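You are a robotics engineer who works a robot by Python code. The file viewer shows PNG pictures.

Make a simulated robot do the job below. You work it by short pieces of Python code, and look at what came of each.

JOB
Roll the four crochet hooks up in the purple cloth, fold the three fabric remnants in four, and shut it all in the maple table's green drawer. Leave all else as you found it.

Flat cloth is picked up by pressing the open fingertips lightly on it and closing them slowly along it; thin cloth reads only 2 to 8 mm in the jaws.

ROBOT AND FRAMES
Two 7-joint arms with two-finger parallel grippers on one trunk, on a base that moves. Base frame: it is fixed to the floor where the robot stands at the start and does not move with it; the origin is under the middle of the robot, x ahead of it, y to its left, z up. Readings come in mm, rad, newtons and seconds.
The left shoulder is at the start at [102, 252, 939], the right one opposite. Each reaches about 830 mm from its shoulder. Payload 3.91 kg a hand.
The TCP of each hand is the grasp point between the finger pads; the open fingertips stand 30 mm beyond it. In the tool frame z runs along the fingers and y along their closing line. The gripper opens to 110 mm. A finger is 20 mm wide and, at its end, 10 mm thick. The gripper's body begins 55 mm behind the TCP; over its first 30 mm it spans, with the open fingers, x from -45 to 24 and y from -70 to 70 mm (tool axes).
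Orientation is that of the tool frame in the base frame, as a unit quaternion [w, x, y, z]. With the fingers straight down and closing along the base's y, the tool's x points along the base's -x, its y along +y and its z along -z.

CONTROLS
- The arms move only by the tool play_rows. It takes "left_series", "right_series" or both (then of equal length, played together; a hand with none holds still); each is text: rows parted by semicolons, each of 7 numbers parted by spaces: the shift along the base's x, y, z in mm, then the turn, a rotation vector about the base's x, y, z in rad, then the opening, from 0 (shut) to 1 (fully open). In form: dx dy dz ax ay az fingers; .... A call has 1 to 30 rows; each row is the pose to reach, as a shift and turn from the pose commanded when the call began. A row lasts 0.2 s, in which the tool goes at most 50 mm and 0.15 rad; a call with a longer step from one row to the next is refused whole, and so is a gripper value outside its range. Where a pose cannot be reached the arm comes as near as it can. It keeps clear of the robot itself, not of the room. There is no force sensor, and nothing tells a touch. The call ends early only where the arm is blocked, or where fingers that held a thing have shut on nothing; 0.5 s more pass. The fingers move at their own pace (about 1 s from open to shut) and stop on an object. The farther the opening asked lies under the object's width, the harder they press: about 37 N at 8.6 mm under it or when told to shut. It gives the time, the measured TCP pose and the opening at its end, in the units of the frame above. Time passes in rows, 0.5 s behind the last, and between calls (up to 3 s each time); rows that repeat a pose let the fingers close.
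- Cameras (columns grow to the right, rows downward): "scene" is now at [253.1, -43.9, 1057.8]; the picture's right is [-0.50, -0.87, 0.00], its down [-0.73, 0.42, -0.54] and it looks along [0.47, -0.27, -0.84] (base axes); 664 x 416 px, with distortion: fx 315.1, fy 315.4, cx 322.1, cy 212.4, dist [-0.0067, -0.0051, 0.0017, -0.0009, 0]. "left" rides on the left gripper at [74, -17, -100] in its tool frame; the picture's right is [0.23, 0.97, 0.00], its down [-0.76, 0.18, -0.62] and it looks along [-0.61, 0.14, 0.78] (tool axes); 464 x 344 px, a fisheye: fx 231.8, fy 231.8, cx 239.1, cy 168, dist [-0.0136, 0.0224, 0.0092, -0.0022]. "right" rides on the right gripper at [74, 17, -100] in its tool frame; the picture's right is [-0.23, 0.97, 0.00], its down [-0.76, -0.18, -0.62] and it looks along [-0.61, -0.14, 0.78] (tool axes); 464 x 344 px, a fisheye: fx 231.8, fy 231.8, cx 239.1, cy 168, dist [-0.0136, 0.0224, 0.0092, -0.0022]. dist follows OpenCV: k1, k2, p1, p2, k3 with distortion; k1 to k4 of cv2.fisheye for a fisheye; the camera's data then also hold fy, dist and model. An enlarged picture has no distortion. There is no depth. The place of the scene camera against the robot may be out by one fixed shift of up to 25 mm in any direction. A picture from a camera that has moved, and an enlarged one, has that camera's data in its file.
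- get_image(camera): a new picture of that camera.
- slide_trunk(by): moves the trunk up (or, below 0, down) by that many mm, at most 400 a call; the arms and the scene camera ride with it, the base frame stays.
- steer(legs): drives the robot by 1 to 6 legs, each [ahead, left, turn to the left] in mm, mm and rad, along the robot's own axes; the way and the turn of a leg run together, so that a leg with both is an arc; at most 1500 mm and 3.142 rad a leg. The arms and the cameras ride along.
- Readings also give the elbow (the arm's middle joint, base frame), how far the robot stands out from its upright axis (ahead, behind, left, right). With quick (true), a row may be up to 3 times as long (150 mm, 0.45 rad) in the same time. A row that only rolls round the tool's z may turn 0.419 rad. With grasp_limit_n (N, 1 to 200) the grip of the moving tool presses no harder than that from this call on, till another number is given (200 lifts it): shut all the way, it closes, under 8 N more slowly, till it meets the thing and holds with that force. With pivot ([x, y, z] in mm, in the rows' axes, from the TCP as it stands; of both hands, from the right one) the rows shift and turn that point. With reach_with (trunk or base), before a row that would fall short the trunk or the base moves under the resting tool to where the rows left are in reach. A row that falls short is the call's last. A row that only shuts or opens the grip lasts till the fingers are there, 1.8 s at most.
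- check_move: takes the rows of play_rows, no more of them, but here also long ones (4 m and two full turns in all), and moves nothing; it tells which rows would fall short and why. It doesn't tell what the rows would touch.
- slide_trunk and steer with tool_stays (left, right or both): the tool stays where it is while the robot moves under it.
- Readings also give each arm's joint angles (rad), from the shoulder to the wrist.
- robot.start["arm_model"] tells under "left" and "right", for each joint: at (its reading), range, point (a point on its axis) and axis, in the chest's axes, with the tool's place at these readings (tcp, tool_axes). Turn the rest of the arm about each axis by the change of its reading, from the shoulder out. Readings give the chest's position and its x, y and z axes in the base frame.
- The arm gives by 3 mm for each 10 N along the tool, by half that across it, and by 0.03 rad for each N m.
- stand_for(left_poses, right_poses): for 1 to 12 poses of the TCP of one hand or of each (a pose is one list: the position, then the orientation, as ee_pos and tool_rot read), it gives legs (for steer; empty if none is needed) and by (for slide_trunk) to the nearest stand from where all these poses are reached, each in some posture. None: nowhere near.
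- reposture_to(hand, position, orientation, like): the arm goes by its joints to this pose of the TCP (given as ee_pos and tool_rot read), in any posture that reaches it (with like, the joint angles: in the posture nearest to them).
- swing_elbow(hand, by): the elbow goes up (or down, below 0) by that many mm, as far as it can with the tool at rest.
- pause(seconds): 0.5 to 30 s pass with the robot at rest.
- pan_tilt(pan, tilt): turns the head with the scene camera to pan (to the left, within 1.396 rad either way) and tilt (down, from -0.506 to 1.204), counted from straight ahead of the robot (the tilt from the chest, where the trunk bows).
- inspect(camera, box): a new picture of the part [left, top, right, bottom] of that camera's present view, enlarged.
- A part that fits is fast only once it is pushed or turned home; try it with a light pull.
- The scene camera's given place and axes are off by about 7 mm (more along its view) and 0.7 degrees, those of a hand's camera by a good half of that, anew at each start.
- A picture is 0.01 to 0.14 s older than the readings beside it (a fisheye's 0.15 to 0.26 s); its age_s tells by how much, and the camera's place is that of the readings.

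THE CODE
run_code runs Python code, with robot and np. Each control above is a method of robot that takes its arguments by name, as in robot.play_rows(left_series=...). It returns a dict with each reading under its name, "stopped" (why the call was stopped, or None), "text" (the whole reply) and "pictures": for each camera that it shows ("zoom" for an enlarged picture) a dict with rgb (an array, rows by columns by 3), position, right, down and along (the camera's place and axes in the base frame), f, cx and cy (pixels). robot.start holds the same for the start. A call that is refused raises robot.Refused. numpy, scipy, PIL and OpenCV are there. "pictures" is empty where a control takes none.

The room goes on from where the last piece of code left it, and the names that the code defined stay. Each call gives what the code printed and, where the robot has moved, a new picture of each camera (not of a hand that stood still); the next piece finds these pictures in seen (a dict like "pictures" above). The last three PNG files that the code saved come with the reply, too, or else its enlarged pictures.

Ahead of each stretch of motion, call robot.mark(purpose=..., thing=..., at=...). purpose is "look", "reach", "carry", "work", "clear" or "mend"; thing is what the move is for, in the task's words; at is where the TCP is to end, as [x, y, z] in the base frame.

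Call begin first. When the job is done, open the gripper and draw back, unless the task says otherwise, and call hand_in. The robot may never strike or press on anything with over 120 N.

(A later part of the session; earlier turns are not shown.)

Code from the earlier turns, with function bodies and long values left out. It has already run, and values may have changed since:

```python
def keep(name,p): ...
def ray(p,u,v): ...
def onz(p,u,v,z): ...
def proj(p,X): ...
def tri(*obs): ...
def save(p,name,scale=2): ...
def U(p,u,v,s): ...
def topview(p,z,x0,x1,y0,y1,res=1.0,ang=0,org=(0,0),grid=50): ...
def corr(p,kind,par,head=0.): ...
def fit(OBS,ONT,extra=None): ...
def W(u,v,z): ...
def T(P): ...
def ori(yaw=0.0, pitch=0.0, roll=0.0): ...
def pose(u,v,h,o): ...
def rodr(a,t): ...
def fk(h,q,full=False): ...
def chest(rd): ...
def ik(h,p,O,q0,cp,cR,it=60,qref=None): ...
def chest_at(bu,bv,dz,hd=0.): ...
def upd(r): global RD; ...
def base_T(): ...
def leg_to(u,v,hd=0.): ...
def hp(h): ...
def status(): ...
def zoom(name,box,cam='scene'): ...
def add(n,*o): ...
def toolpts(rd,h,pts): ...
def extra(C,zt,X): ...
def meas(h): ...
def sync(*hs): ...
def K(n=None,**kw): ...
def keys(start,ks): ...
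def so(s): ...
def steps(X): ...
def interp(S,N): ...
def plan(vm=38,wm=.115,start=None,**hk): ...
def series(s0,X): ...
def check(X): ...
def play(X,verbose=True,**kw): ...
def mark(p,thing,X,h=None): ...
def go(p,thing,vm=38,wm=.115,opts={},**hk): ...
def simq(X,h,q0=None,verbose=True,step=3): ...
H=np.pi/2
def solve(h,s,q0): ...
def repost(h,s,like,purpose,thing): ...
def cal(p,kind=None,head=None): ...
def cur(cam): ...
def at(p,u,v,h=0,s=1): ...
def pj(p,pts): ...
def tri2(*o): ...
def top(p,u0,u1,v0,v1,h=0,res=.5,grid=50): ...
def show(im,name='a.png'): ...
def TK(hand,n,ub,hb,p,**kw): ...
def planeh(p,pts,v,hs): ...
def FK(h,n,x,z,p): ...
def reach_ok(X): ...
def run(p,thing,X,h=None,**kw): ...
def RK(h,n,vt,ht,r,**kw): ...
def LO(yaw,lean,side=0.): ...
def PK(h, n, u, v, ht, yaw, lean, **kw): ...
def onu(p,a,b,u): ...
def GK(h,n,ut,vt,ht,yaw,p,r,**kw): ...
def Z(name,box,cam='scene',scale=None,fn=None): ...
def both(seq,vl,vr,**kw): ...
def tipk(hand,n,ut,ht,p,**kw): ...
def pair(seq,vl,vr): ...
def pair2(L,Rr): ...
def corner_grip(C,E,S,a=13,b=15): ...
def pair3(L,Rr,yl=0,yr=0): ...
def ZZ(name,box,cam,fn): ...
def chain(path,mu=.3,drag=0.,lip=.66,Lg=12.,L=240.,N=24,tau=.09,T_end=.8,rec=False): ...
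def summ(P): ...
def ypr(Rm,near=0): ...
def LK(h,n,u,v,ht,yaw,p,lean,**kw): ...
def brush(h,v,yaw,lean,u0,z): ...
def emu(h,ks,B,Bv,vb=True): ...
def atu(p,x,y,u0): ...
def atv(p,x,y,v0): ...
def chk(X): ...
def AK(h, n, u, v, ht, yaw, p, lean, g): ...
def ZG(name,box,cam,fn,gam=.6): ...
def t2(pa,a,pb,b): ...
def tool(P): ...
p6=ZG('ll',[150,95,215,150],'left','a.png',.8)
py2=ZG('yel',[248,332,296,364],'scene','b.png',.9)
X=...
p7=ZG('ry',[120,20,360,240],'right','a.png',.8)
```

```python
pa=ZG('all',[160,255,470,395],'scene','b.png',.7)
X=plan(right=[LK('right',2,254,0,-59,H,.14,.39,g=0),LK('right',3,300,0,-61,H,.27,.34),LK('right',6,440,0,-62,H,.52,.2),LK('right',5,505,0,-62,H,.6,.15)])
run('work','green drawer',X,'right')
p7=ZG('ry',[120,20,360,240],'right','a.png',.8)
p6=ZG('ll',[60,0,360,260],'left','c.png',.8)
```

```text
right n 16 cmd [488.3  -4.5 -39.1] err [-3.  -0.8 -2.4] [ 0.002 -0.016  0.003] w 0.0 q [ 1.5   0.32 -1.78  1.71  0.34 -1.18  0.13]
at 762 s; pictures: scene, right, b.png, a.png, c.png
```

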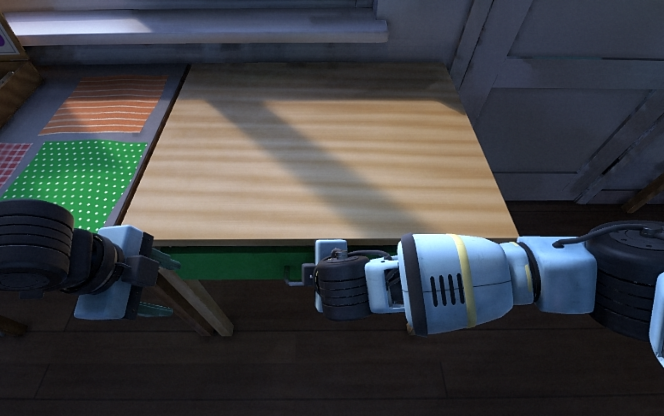

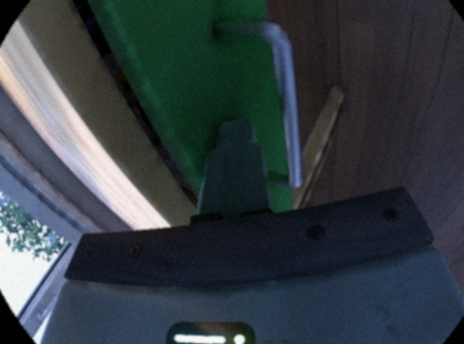

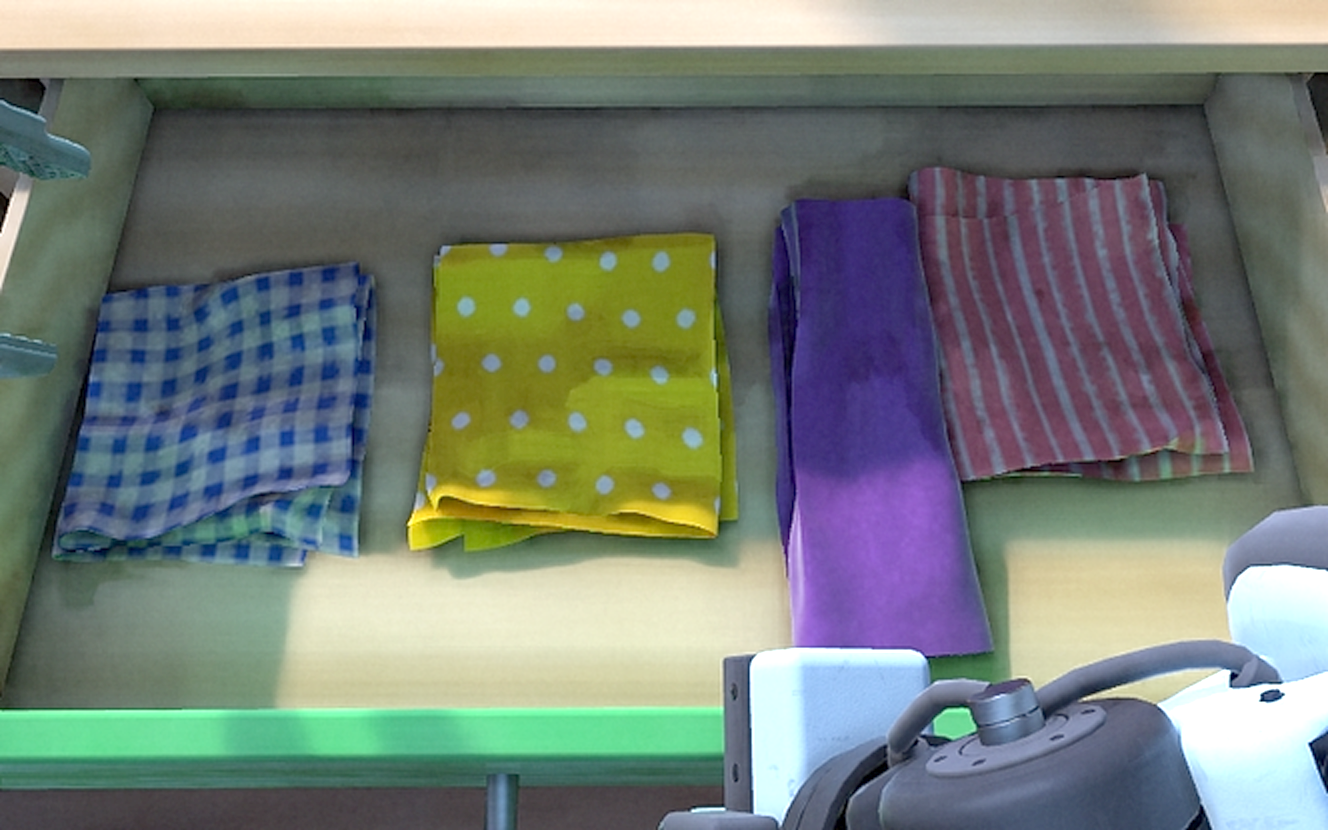

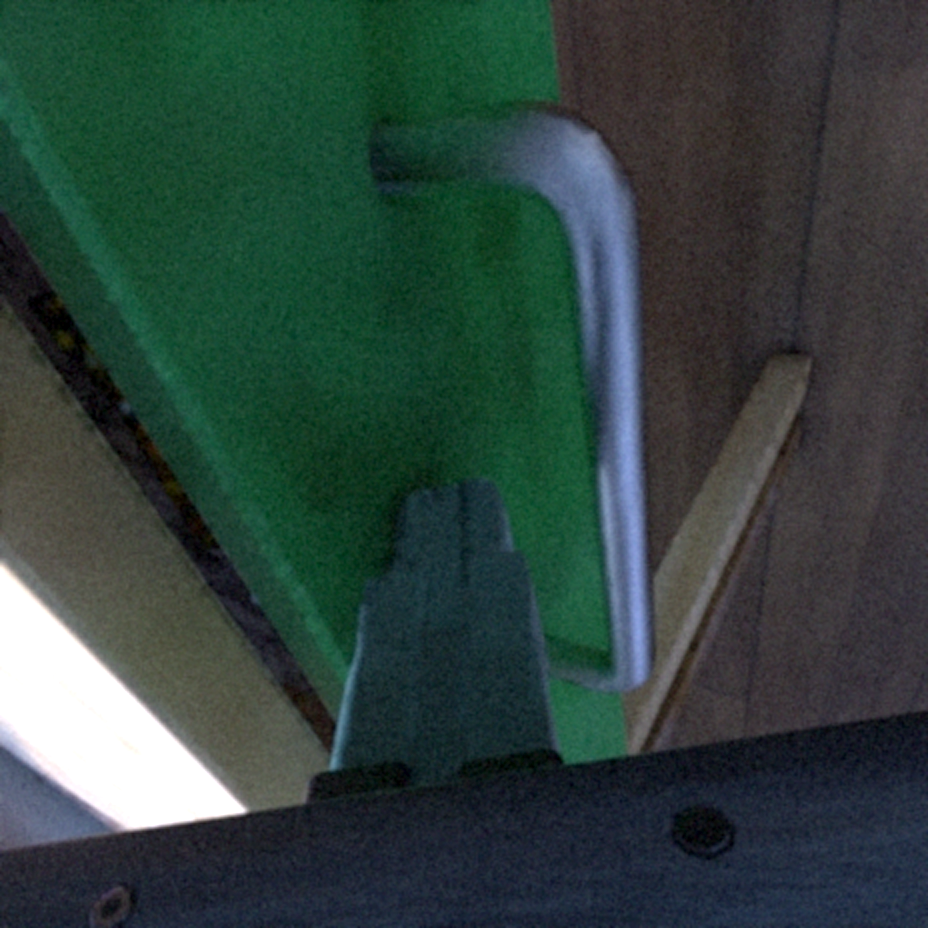

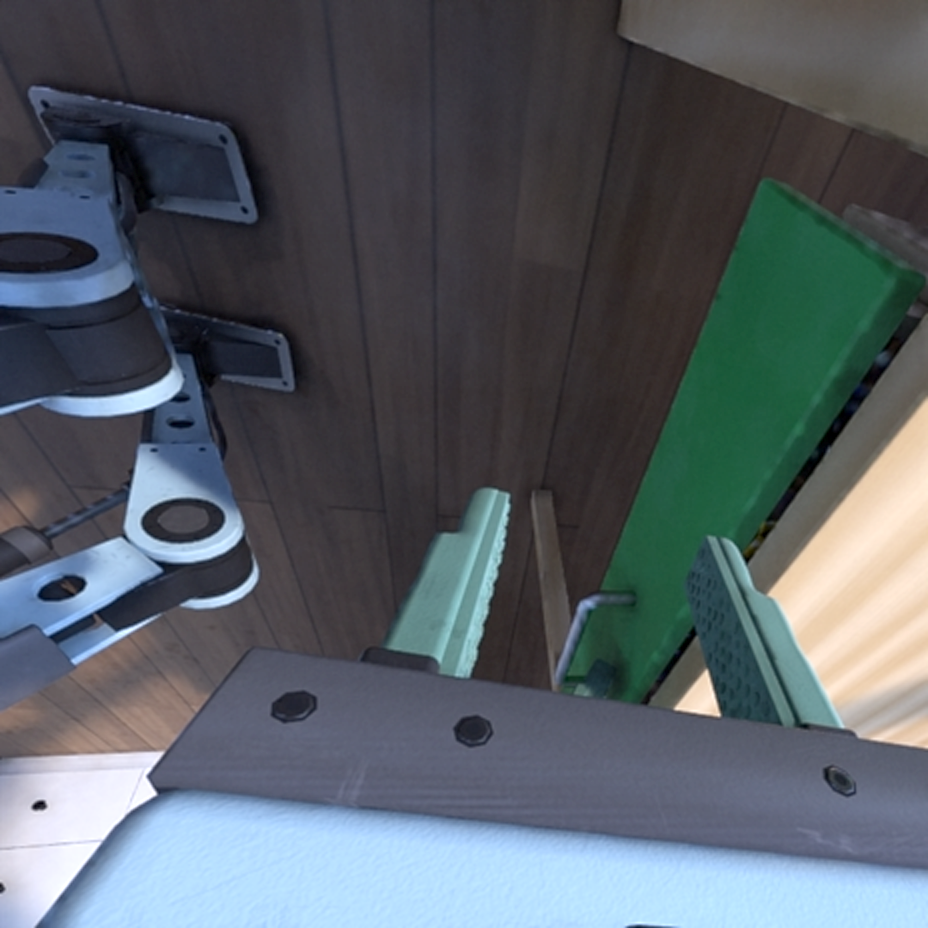

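```python
X=plan(right=[LK('right',4,521,0,-62,H,.6,.15)])
run('work','green drawer',X,'right')
print(meas('right').round(3))
p7=ZG('ry',[100,0,360,240],'right','a.png',.7)
p6=ZG('ll',[260,20,400,160],'left','c.png',.7)
ps=ZG('fr',[140,225,330,300],'scene','b.png',.6)
```

```text
right n 4 cmd [504.3  -4.5 -39.1] err [-4.  -0.7 -2.2] [ 0.002 -0.016  0.003] w 0.0 q [ 1.51  0.31 -1.77  1.67  0.36 -1.15  0.1 ]
[500.204  -5.155 -41.3     1.675   0.577   0.184   0.   ]
at 763 s; pictures: scene, right, a.png, c.png, b.png
```

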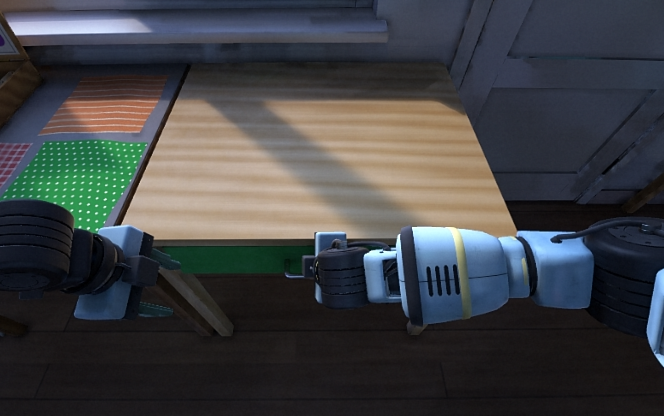

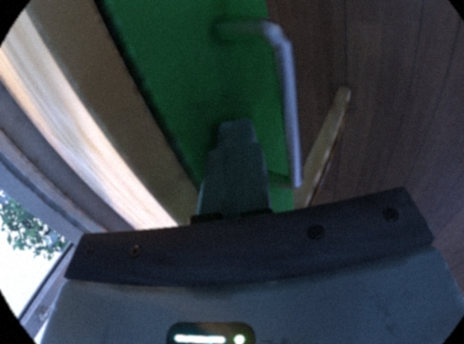

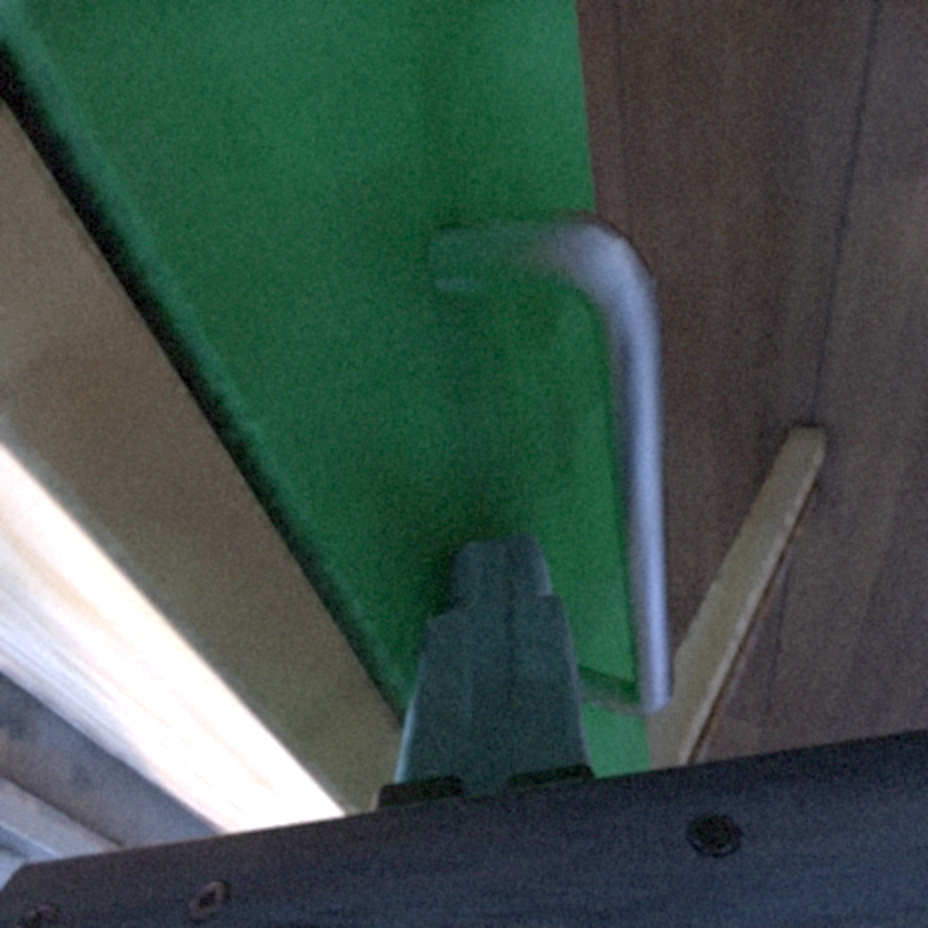

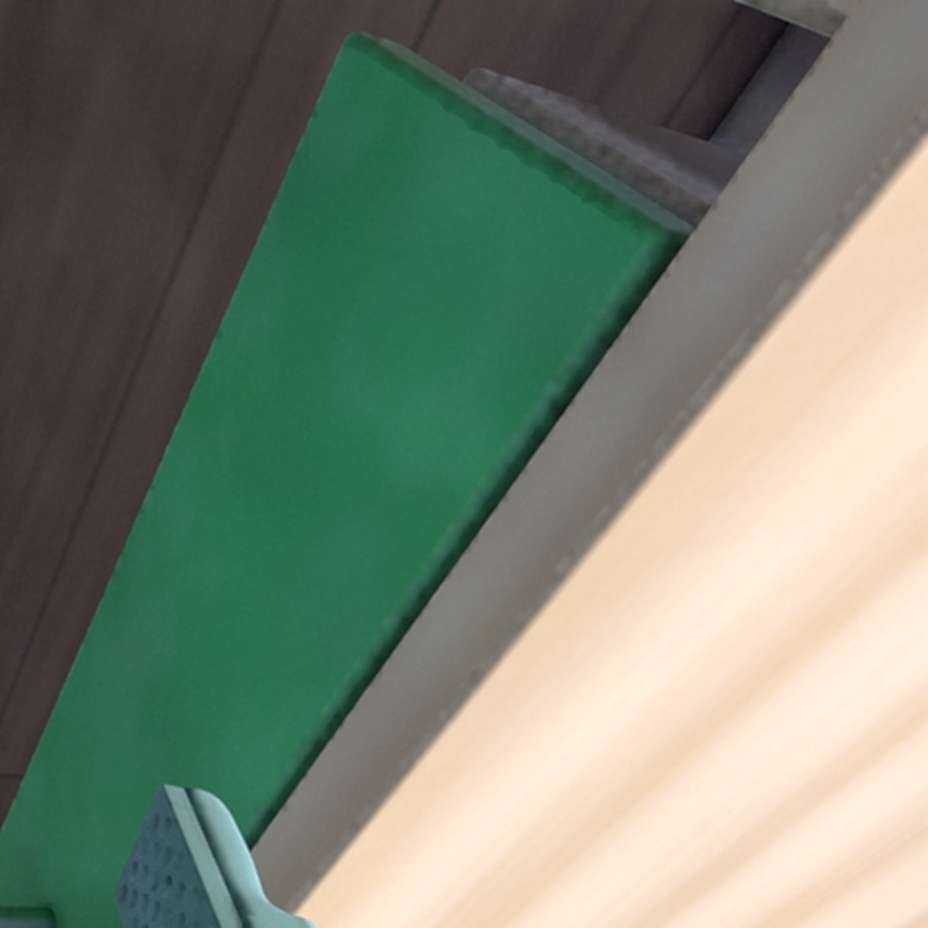

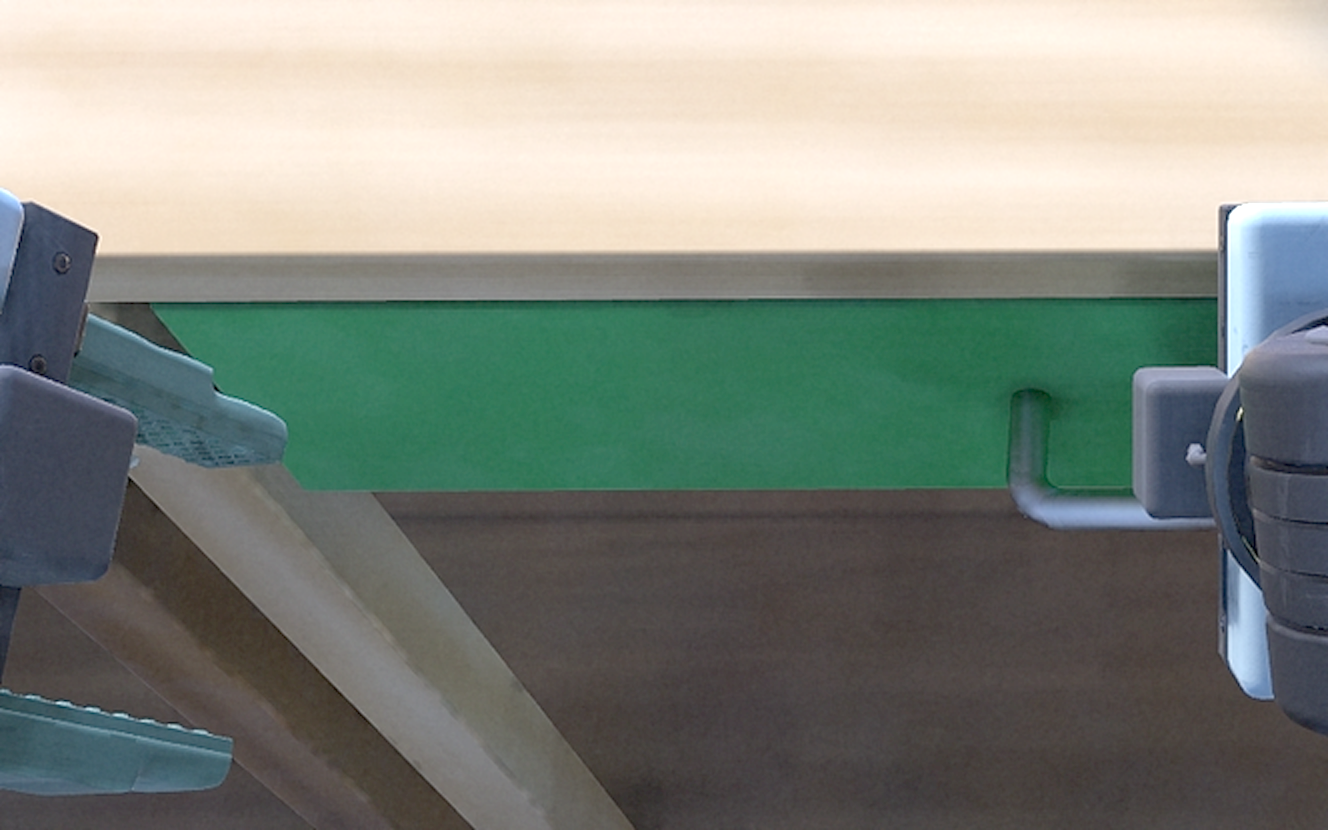

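```python
X=plan(right=[LK('right',2,525,0,-62,H,.6,.15)])
run('work','green drawer',X,'right')
print(meas('right').round(3))
p6b=ZG('ll2',[260,20,400,160],'left','c.png',.7)
ps2=ZG('fr2',[140,225,330,300],'scene','b.png',.6)
```

```text
right n 2 cmd [508.3  -4.5 -39.1] err [-7.9 -0.6 -2.1] [ 0.    -0.02   0.002] w 0.0 q [ 1.51  0.31 -1.76  1.66  0.37 -1.14  0.09]
OFF right , 0.093]
right_elbow: [194.0, -434.9, 937.9]
right joints allow a turn about the tool's z of: [3.84, -3.84]
trunk travel left (down, up): [-379.0, 135.0]
robot x, y, heading: [10.6, -1.7, -0.401]
stands out: [510.0, 300.0, 600.0, 390.0]
chest position: [54.3, -20.5, 1124.7]
chest axes: [[0.8064, -0.3476, -0.4783], [0.3959, 0.9183, 0.0001], [0.4392, -0.1895, 0.8782]]
head pan, tilt: [-0.002, 0.949]
[500.388  -5.076 -41.2     1.673   0.572   0.183   0.   ]
at 763 s; pictures: scene, c.png, b.png
```

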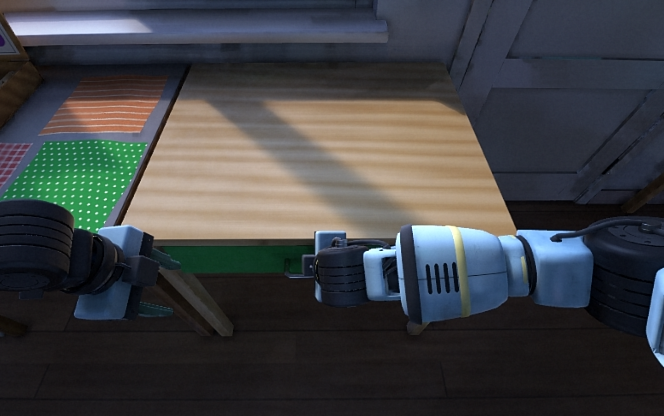

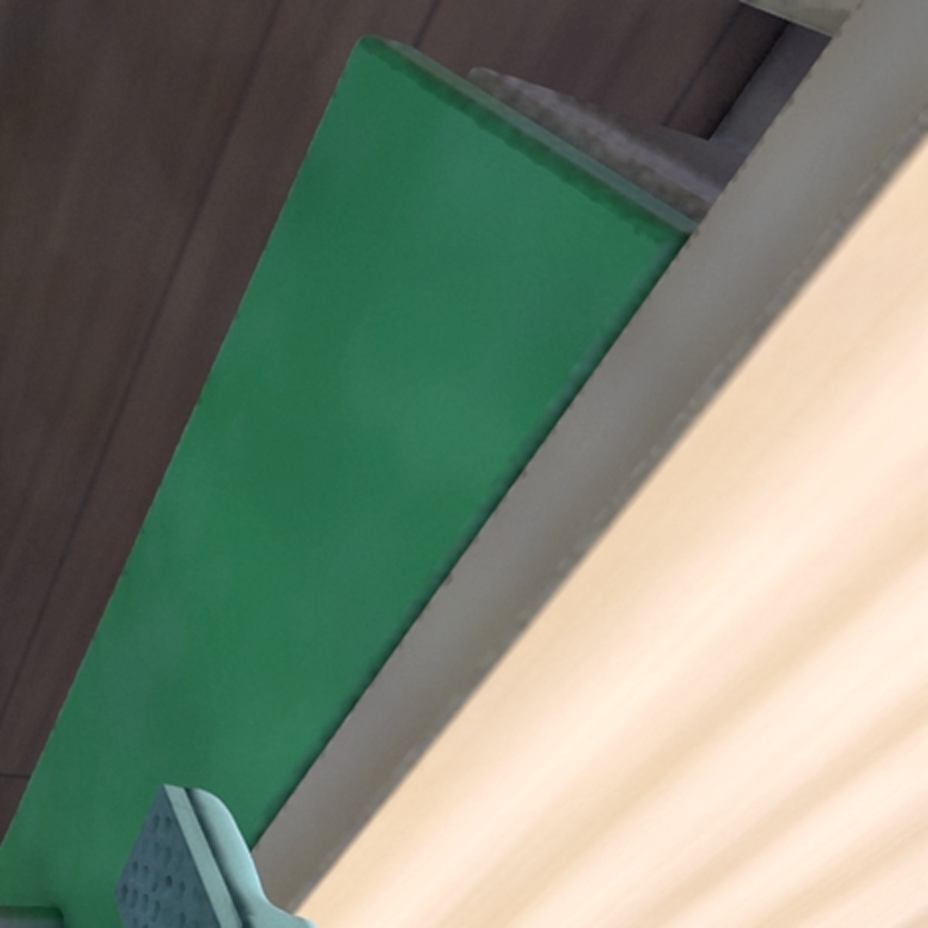

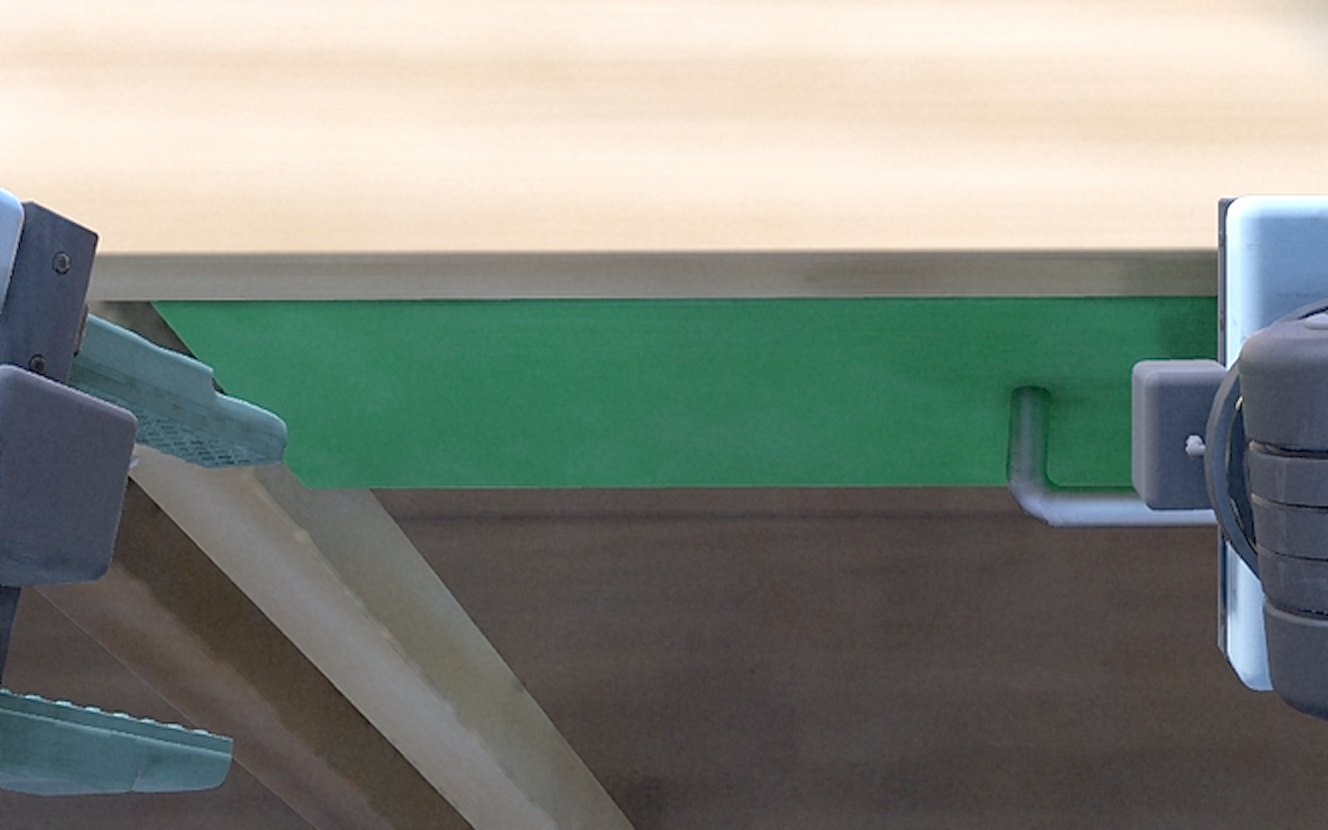

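```python
X=plan(right=[K(2,u=470,v=-14,h=-12,g=0),K(3,u=415,v=-90,h=35,pitch=.4,g=70),K(3,u=385,v=-200,h=50,yaw=H,pitch=.2,roll=.2,g=110)],
       left=[K(2),K(3,u=396,v=252,h=55,g=90),K(3,u=385,v=258,h=55,pitch=.15,g=110)])
run('clear','green drawer',X,'right')
ps2=ZG('fr2',[110,50,540,350],'scene','b.png',.7)
p6b=ZG('ll2',[200,0,420,220],'left','c.png',.7)
status()
```

```text
right n 8 cmd [ 385. -200.   50.] err [-0.8 -0.3 -0.5] [ 0.004 -0.006  0.005] w 109.6 q [ 1.67  1.04 -1.72  2.31  0.92 -1.11 -0.16]
left n 8 cmd [385. 258.  55.] err [ 0.1 -1.2 -0.7] [-0.001 -0.005 -0.   ] w 110.0 q [ 2.09  1.13 -2.17  2.28  1.08 -0.9  -0.31]
t 765.5 stopped None base [10.496  2.685  0.007] chest [55.2, -21.0, 1124.6] out [440.0, 300.0, 620.0, 590.0]
left [385.1 256.8  54.3] yaw,pitch,roll [-1.612  0.145 -0.204] w 110.0 q [2.086, 1.126, -2.168, 2.278, 1.08, -0.895, -0.311] elb [ 242.  545. 1101.]
right [ 384.2 -200.3   49.5] yaw,pitch,roll [1.574 0.194 0.205] w 109.6 q [1.669, 1.04, -1.724, 2.307, 0.915, -1.112, -0.161] elb [ 254. -521. 1035.]
at 765 s; pictures: scene, right, left, b.png, c.png
```

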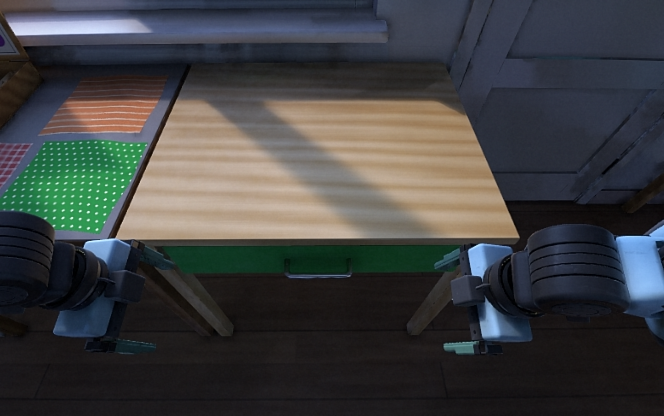

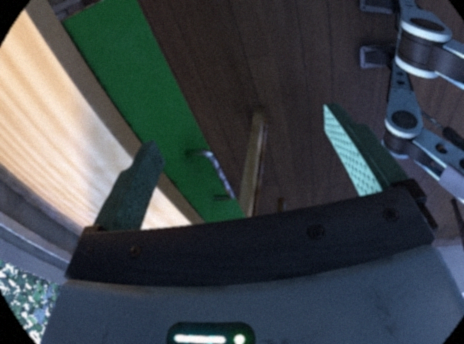

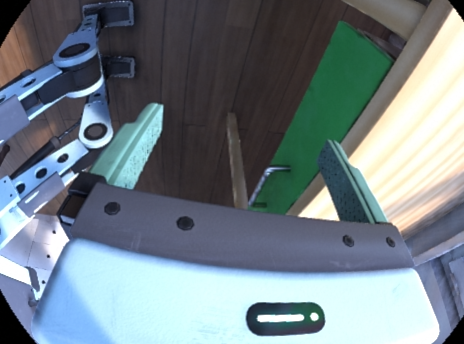

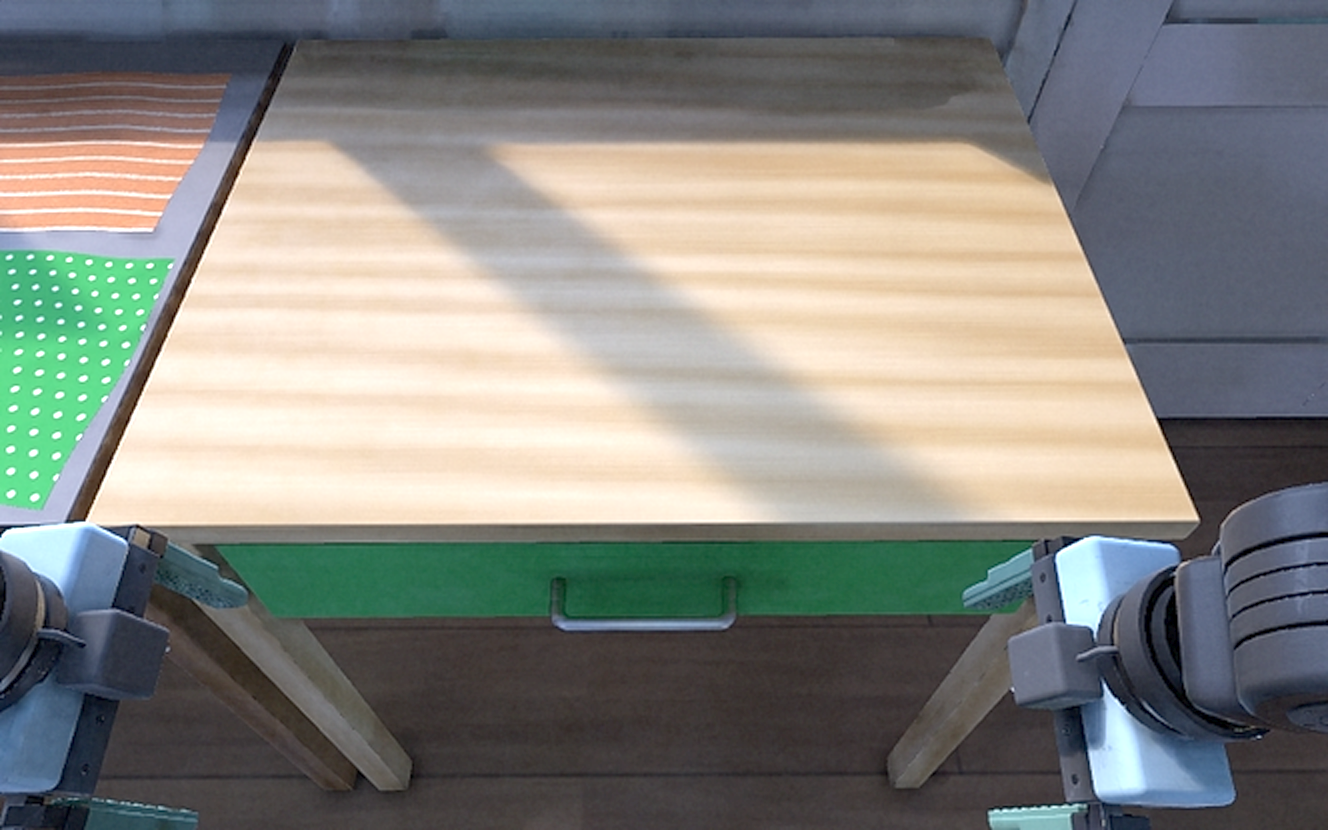

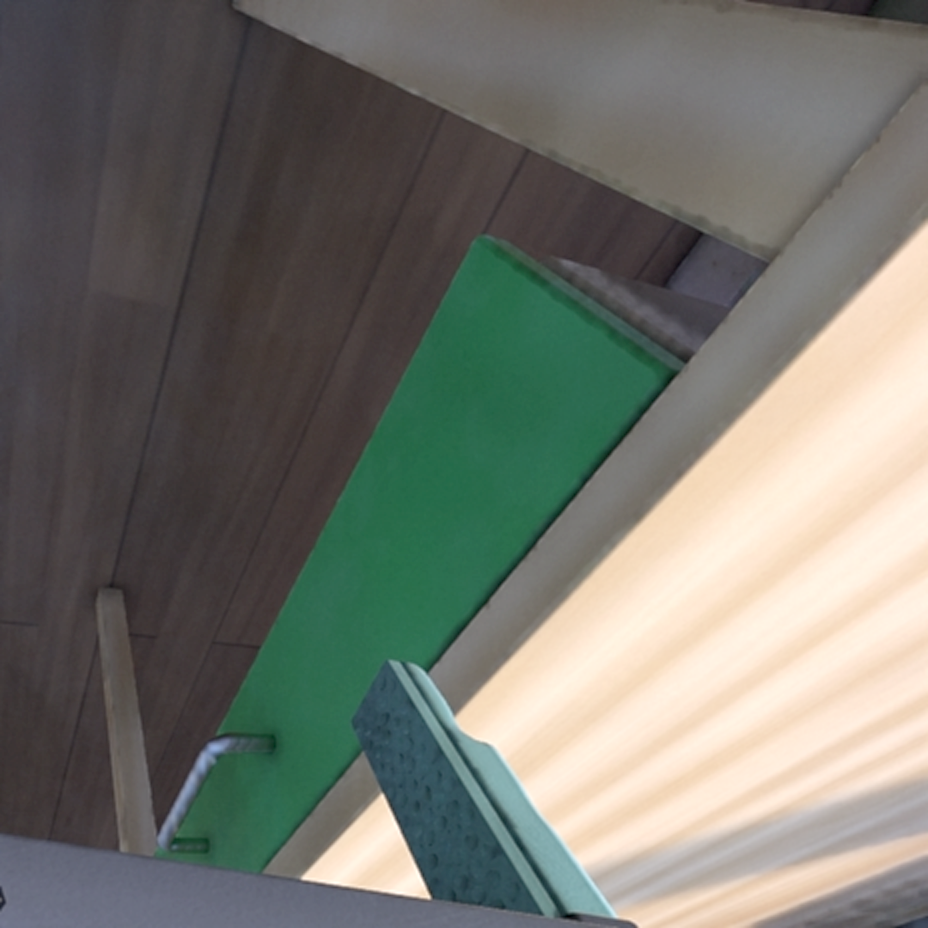

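Request:
hand_in()

```text
Handed in.
```

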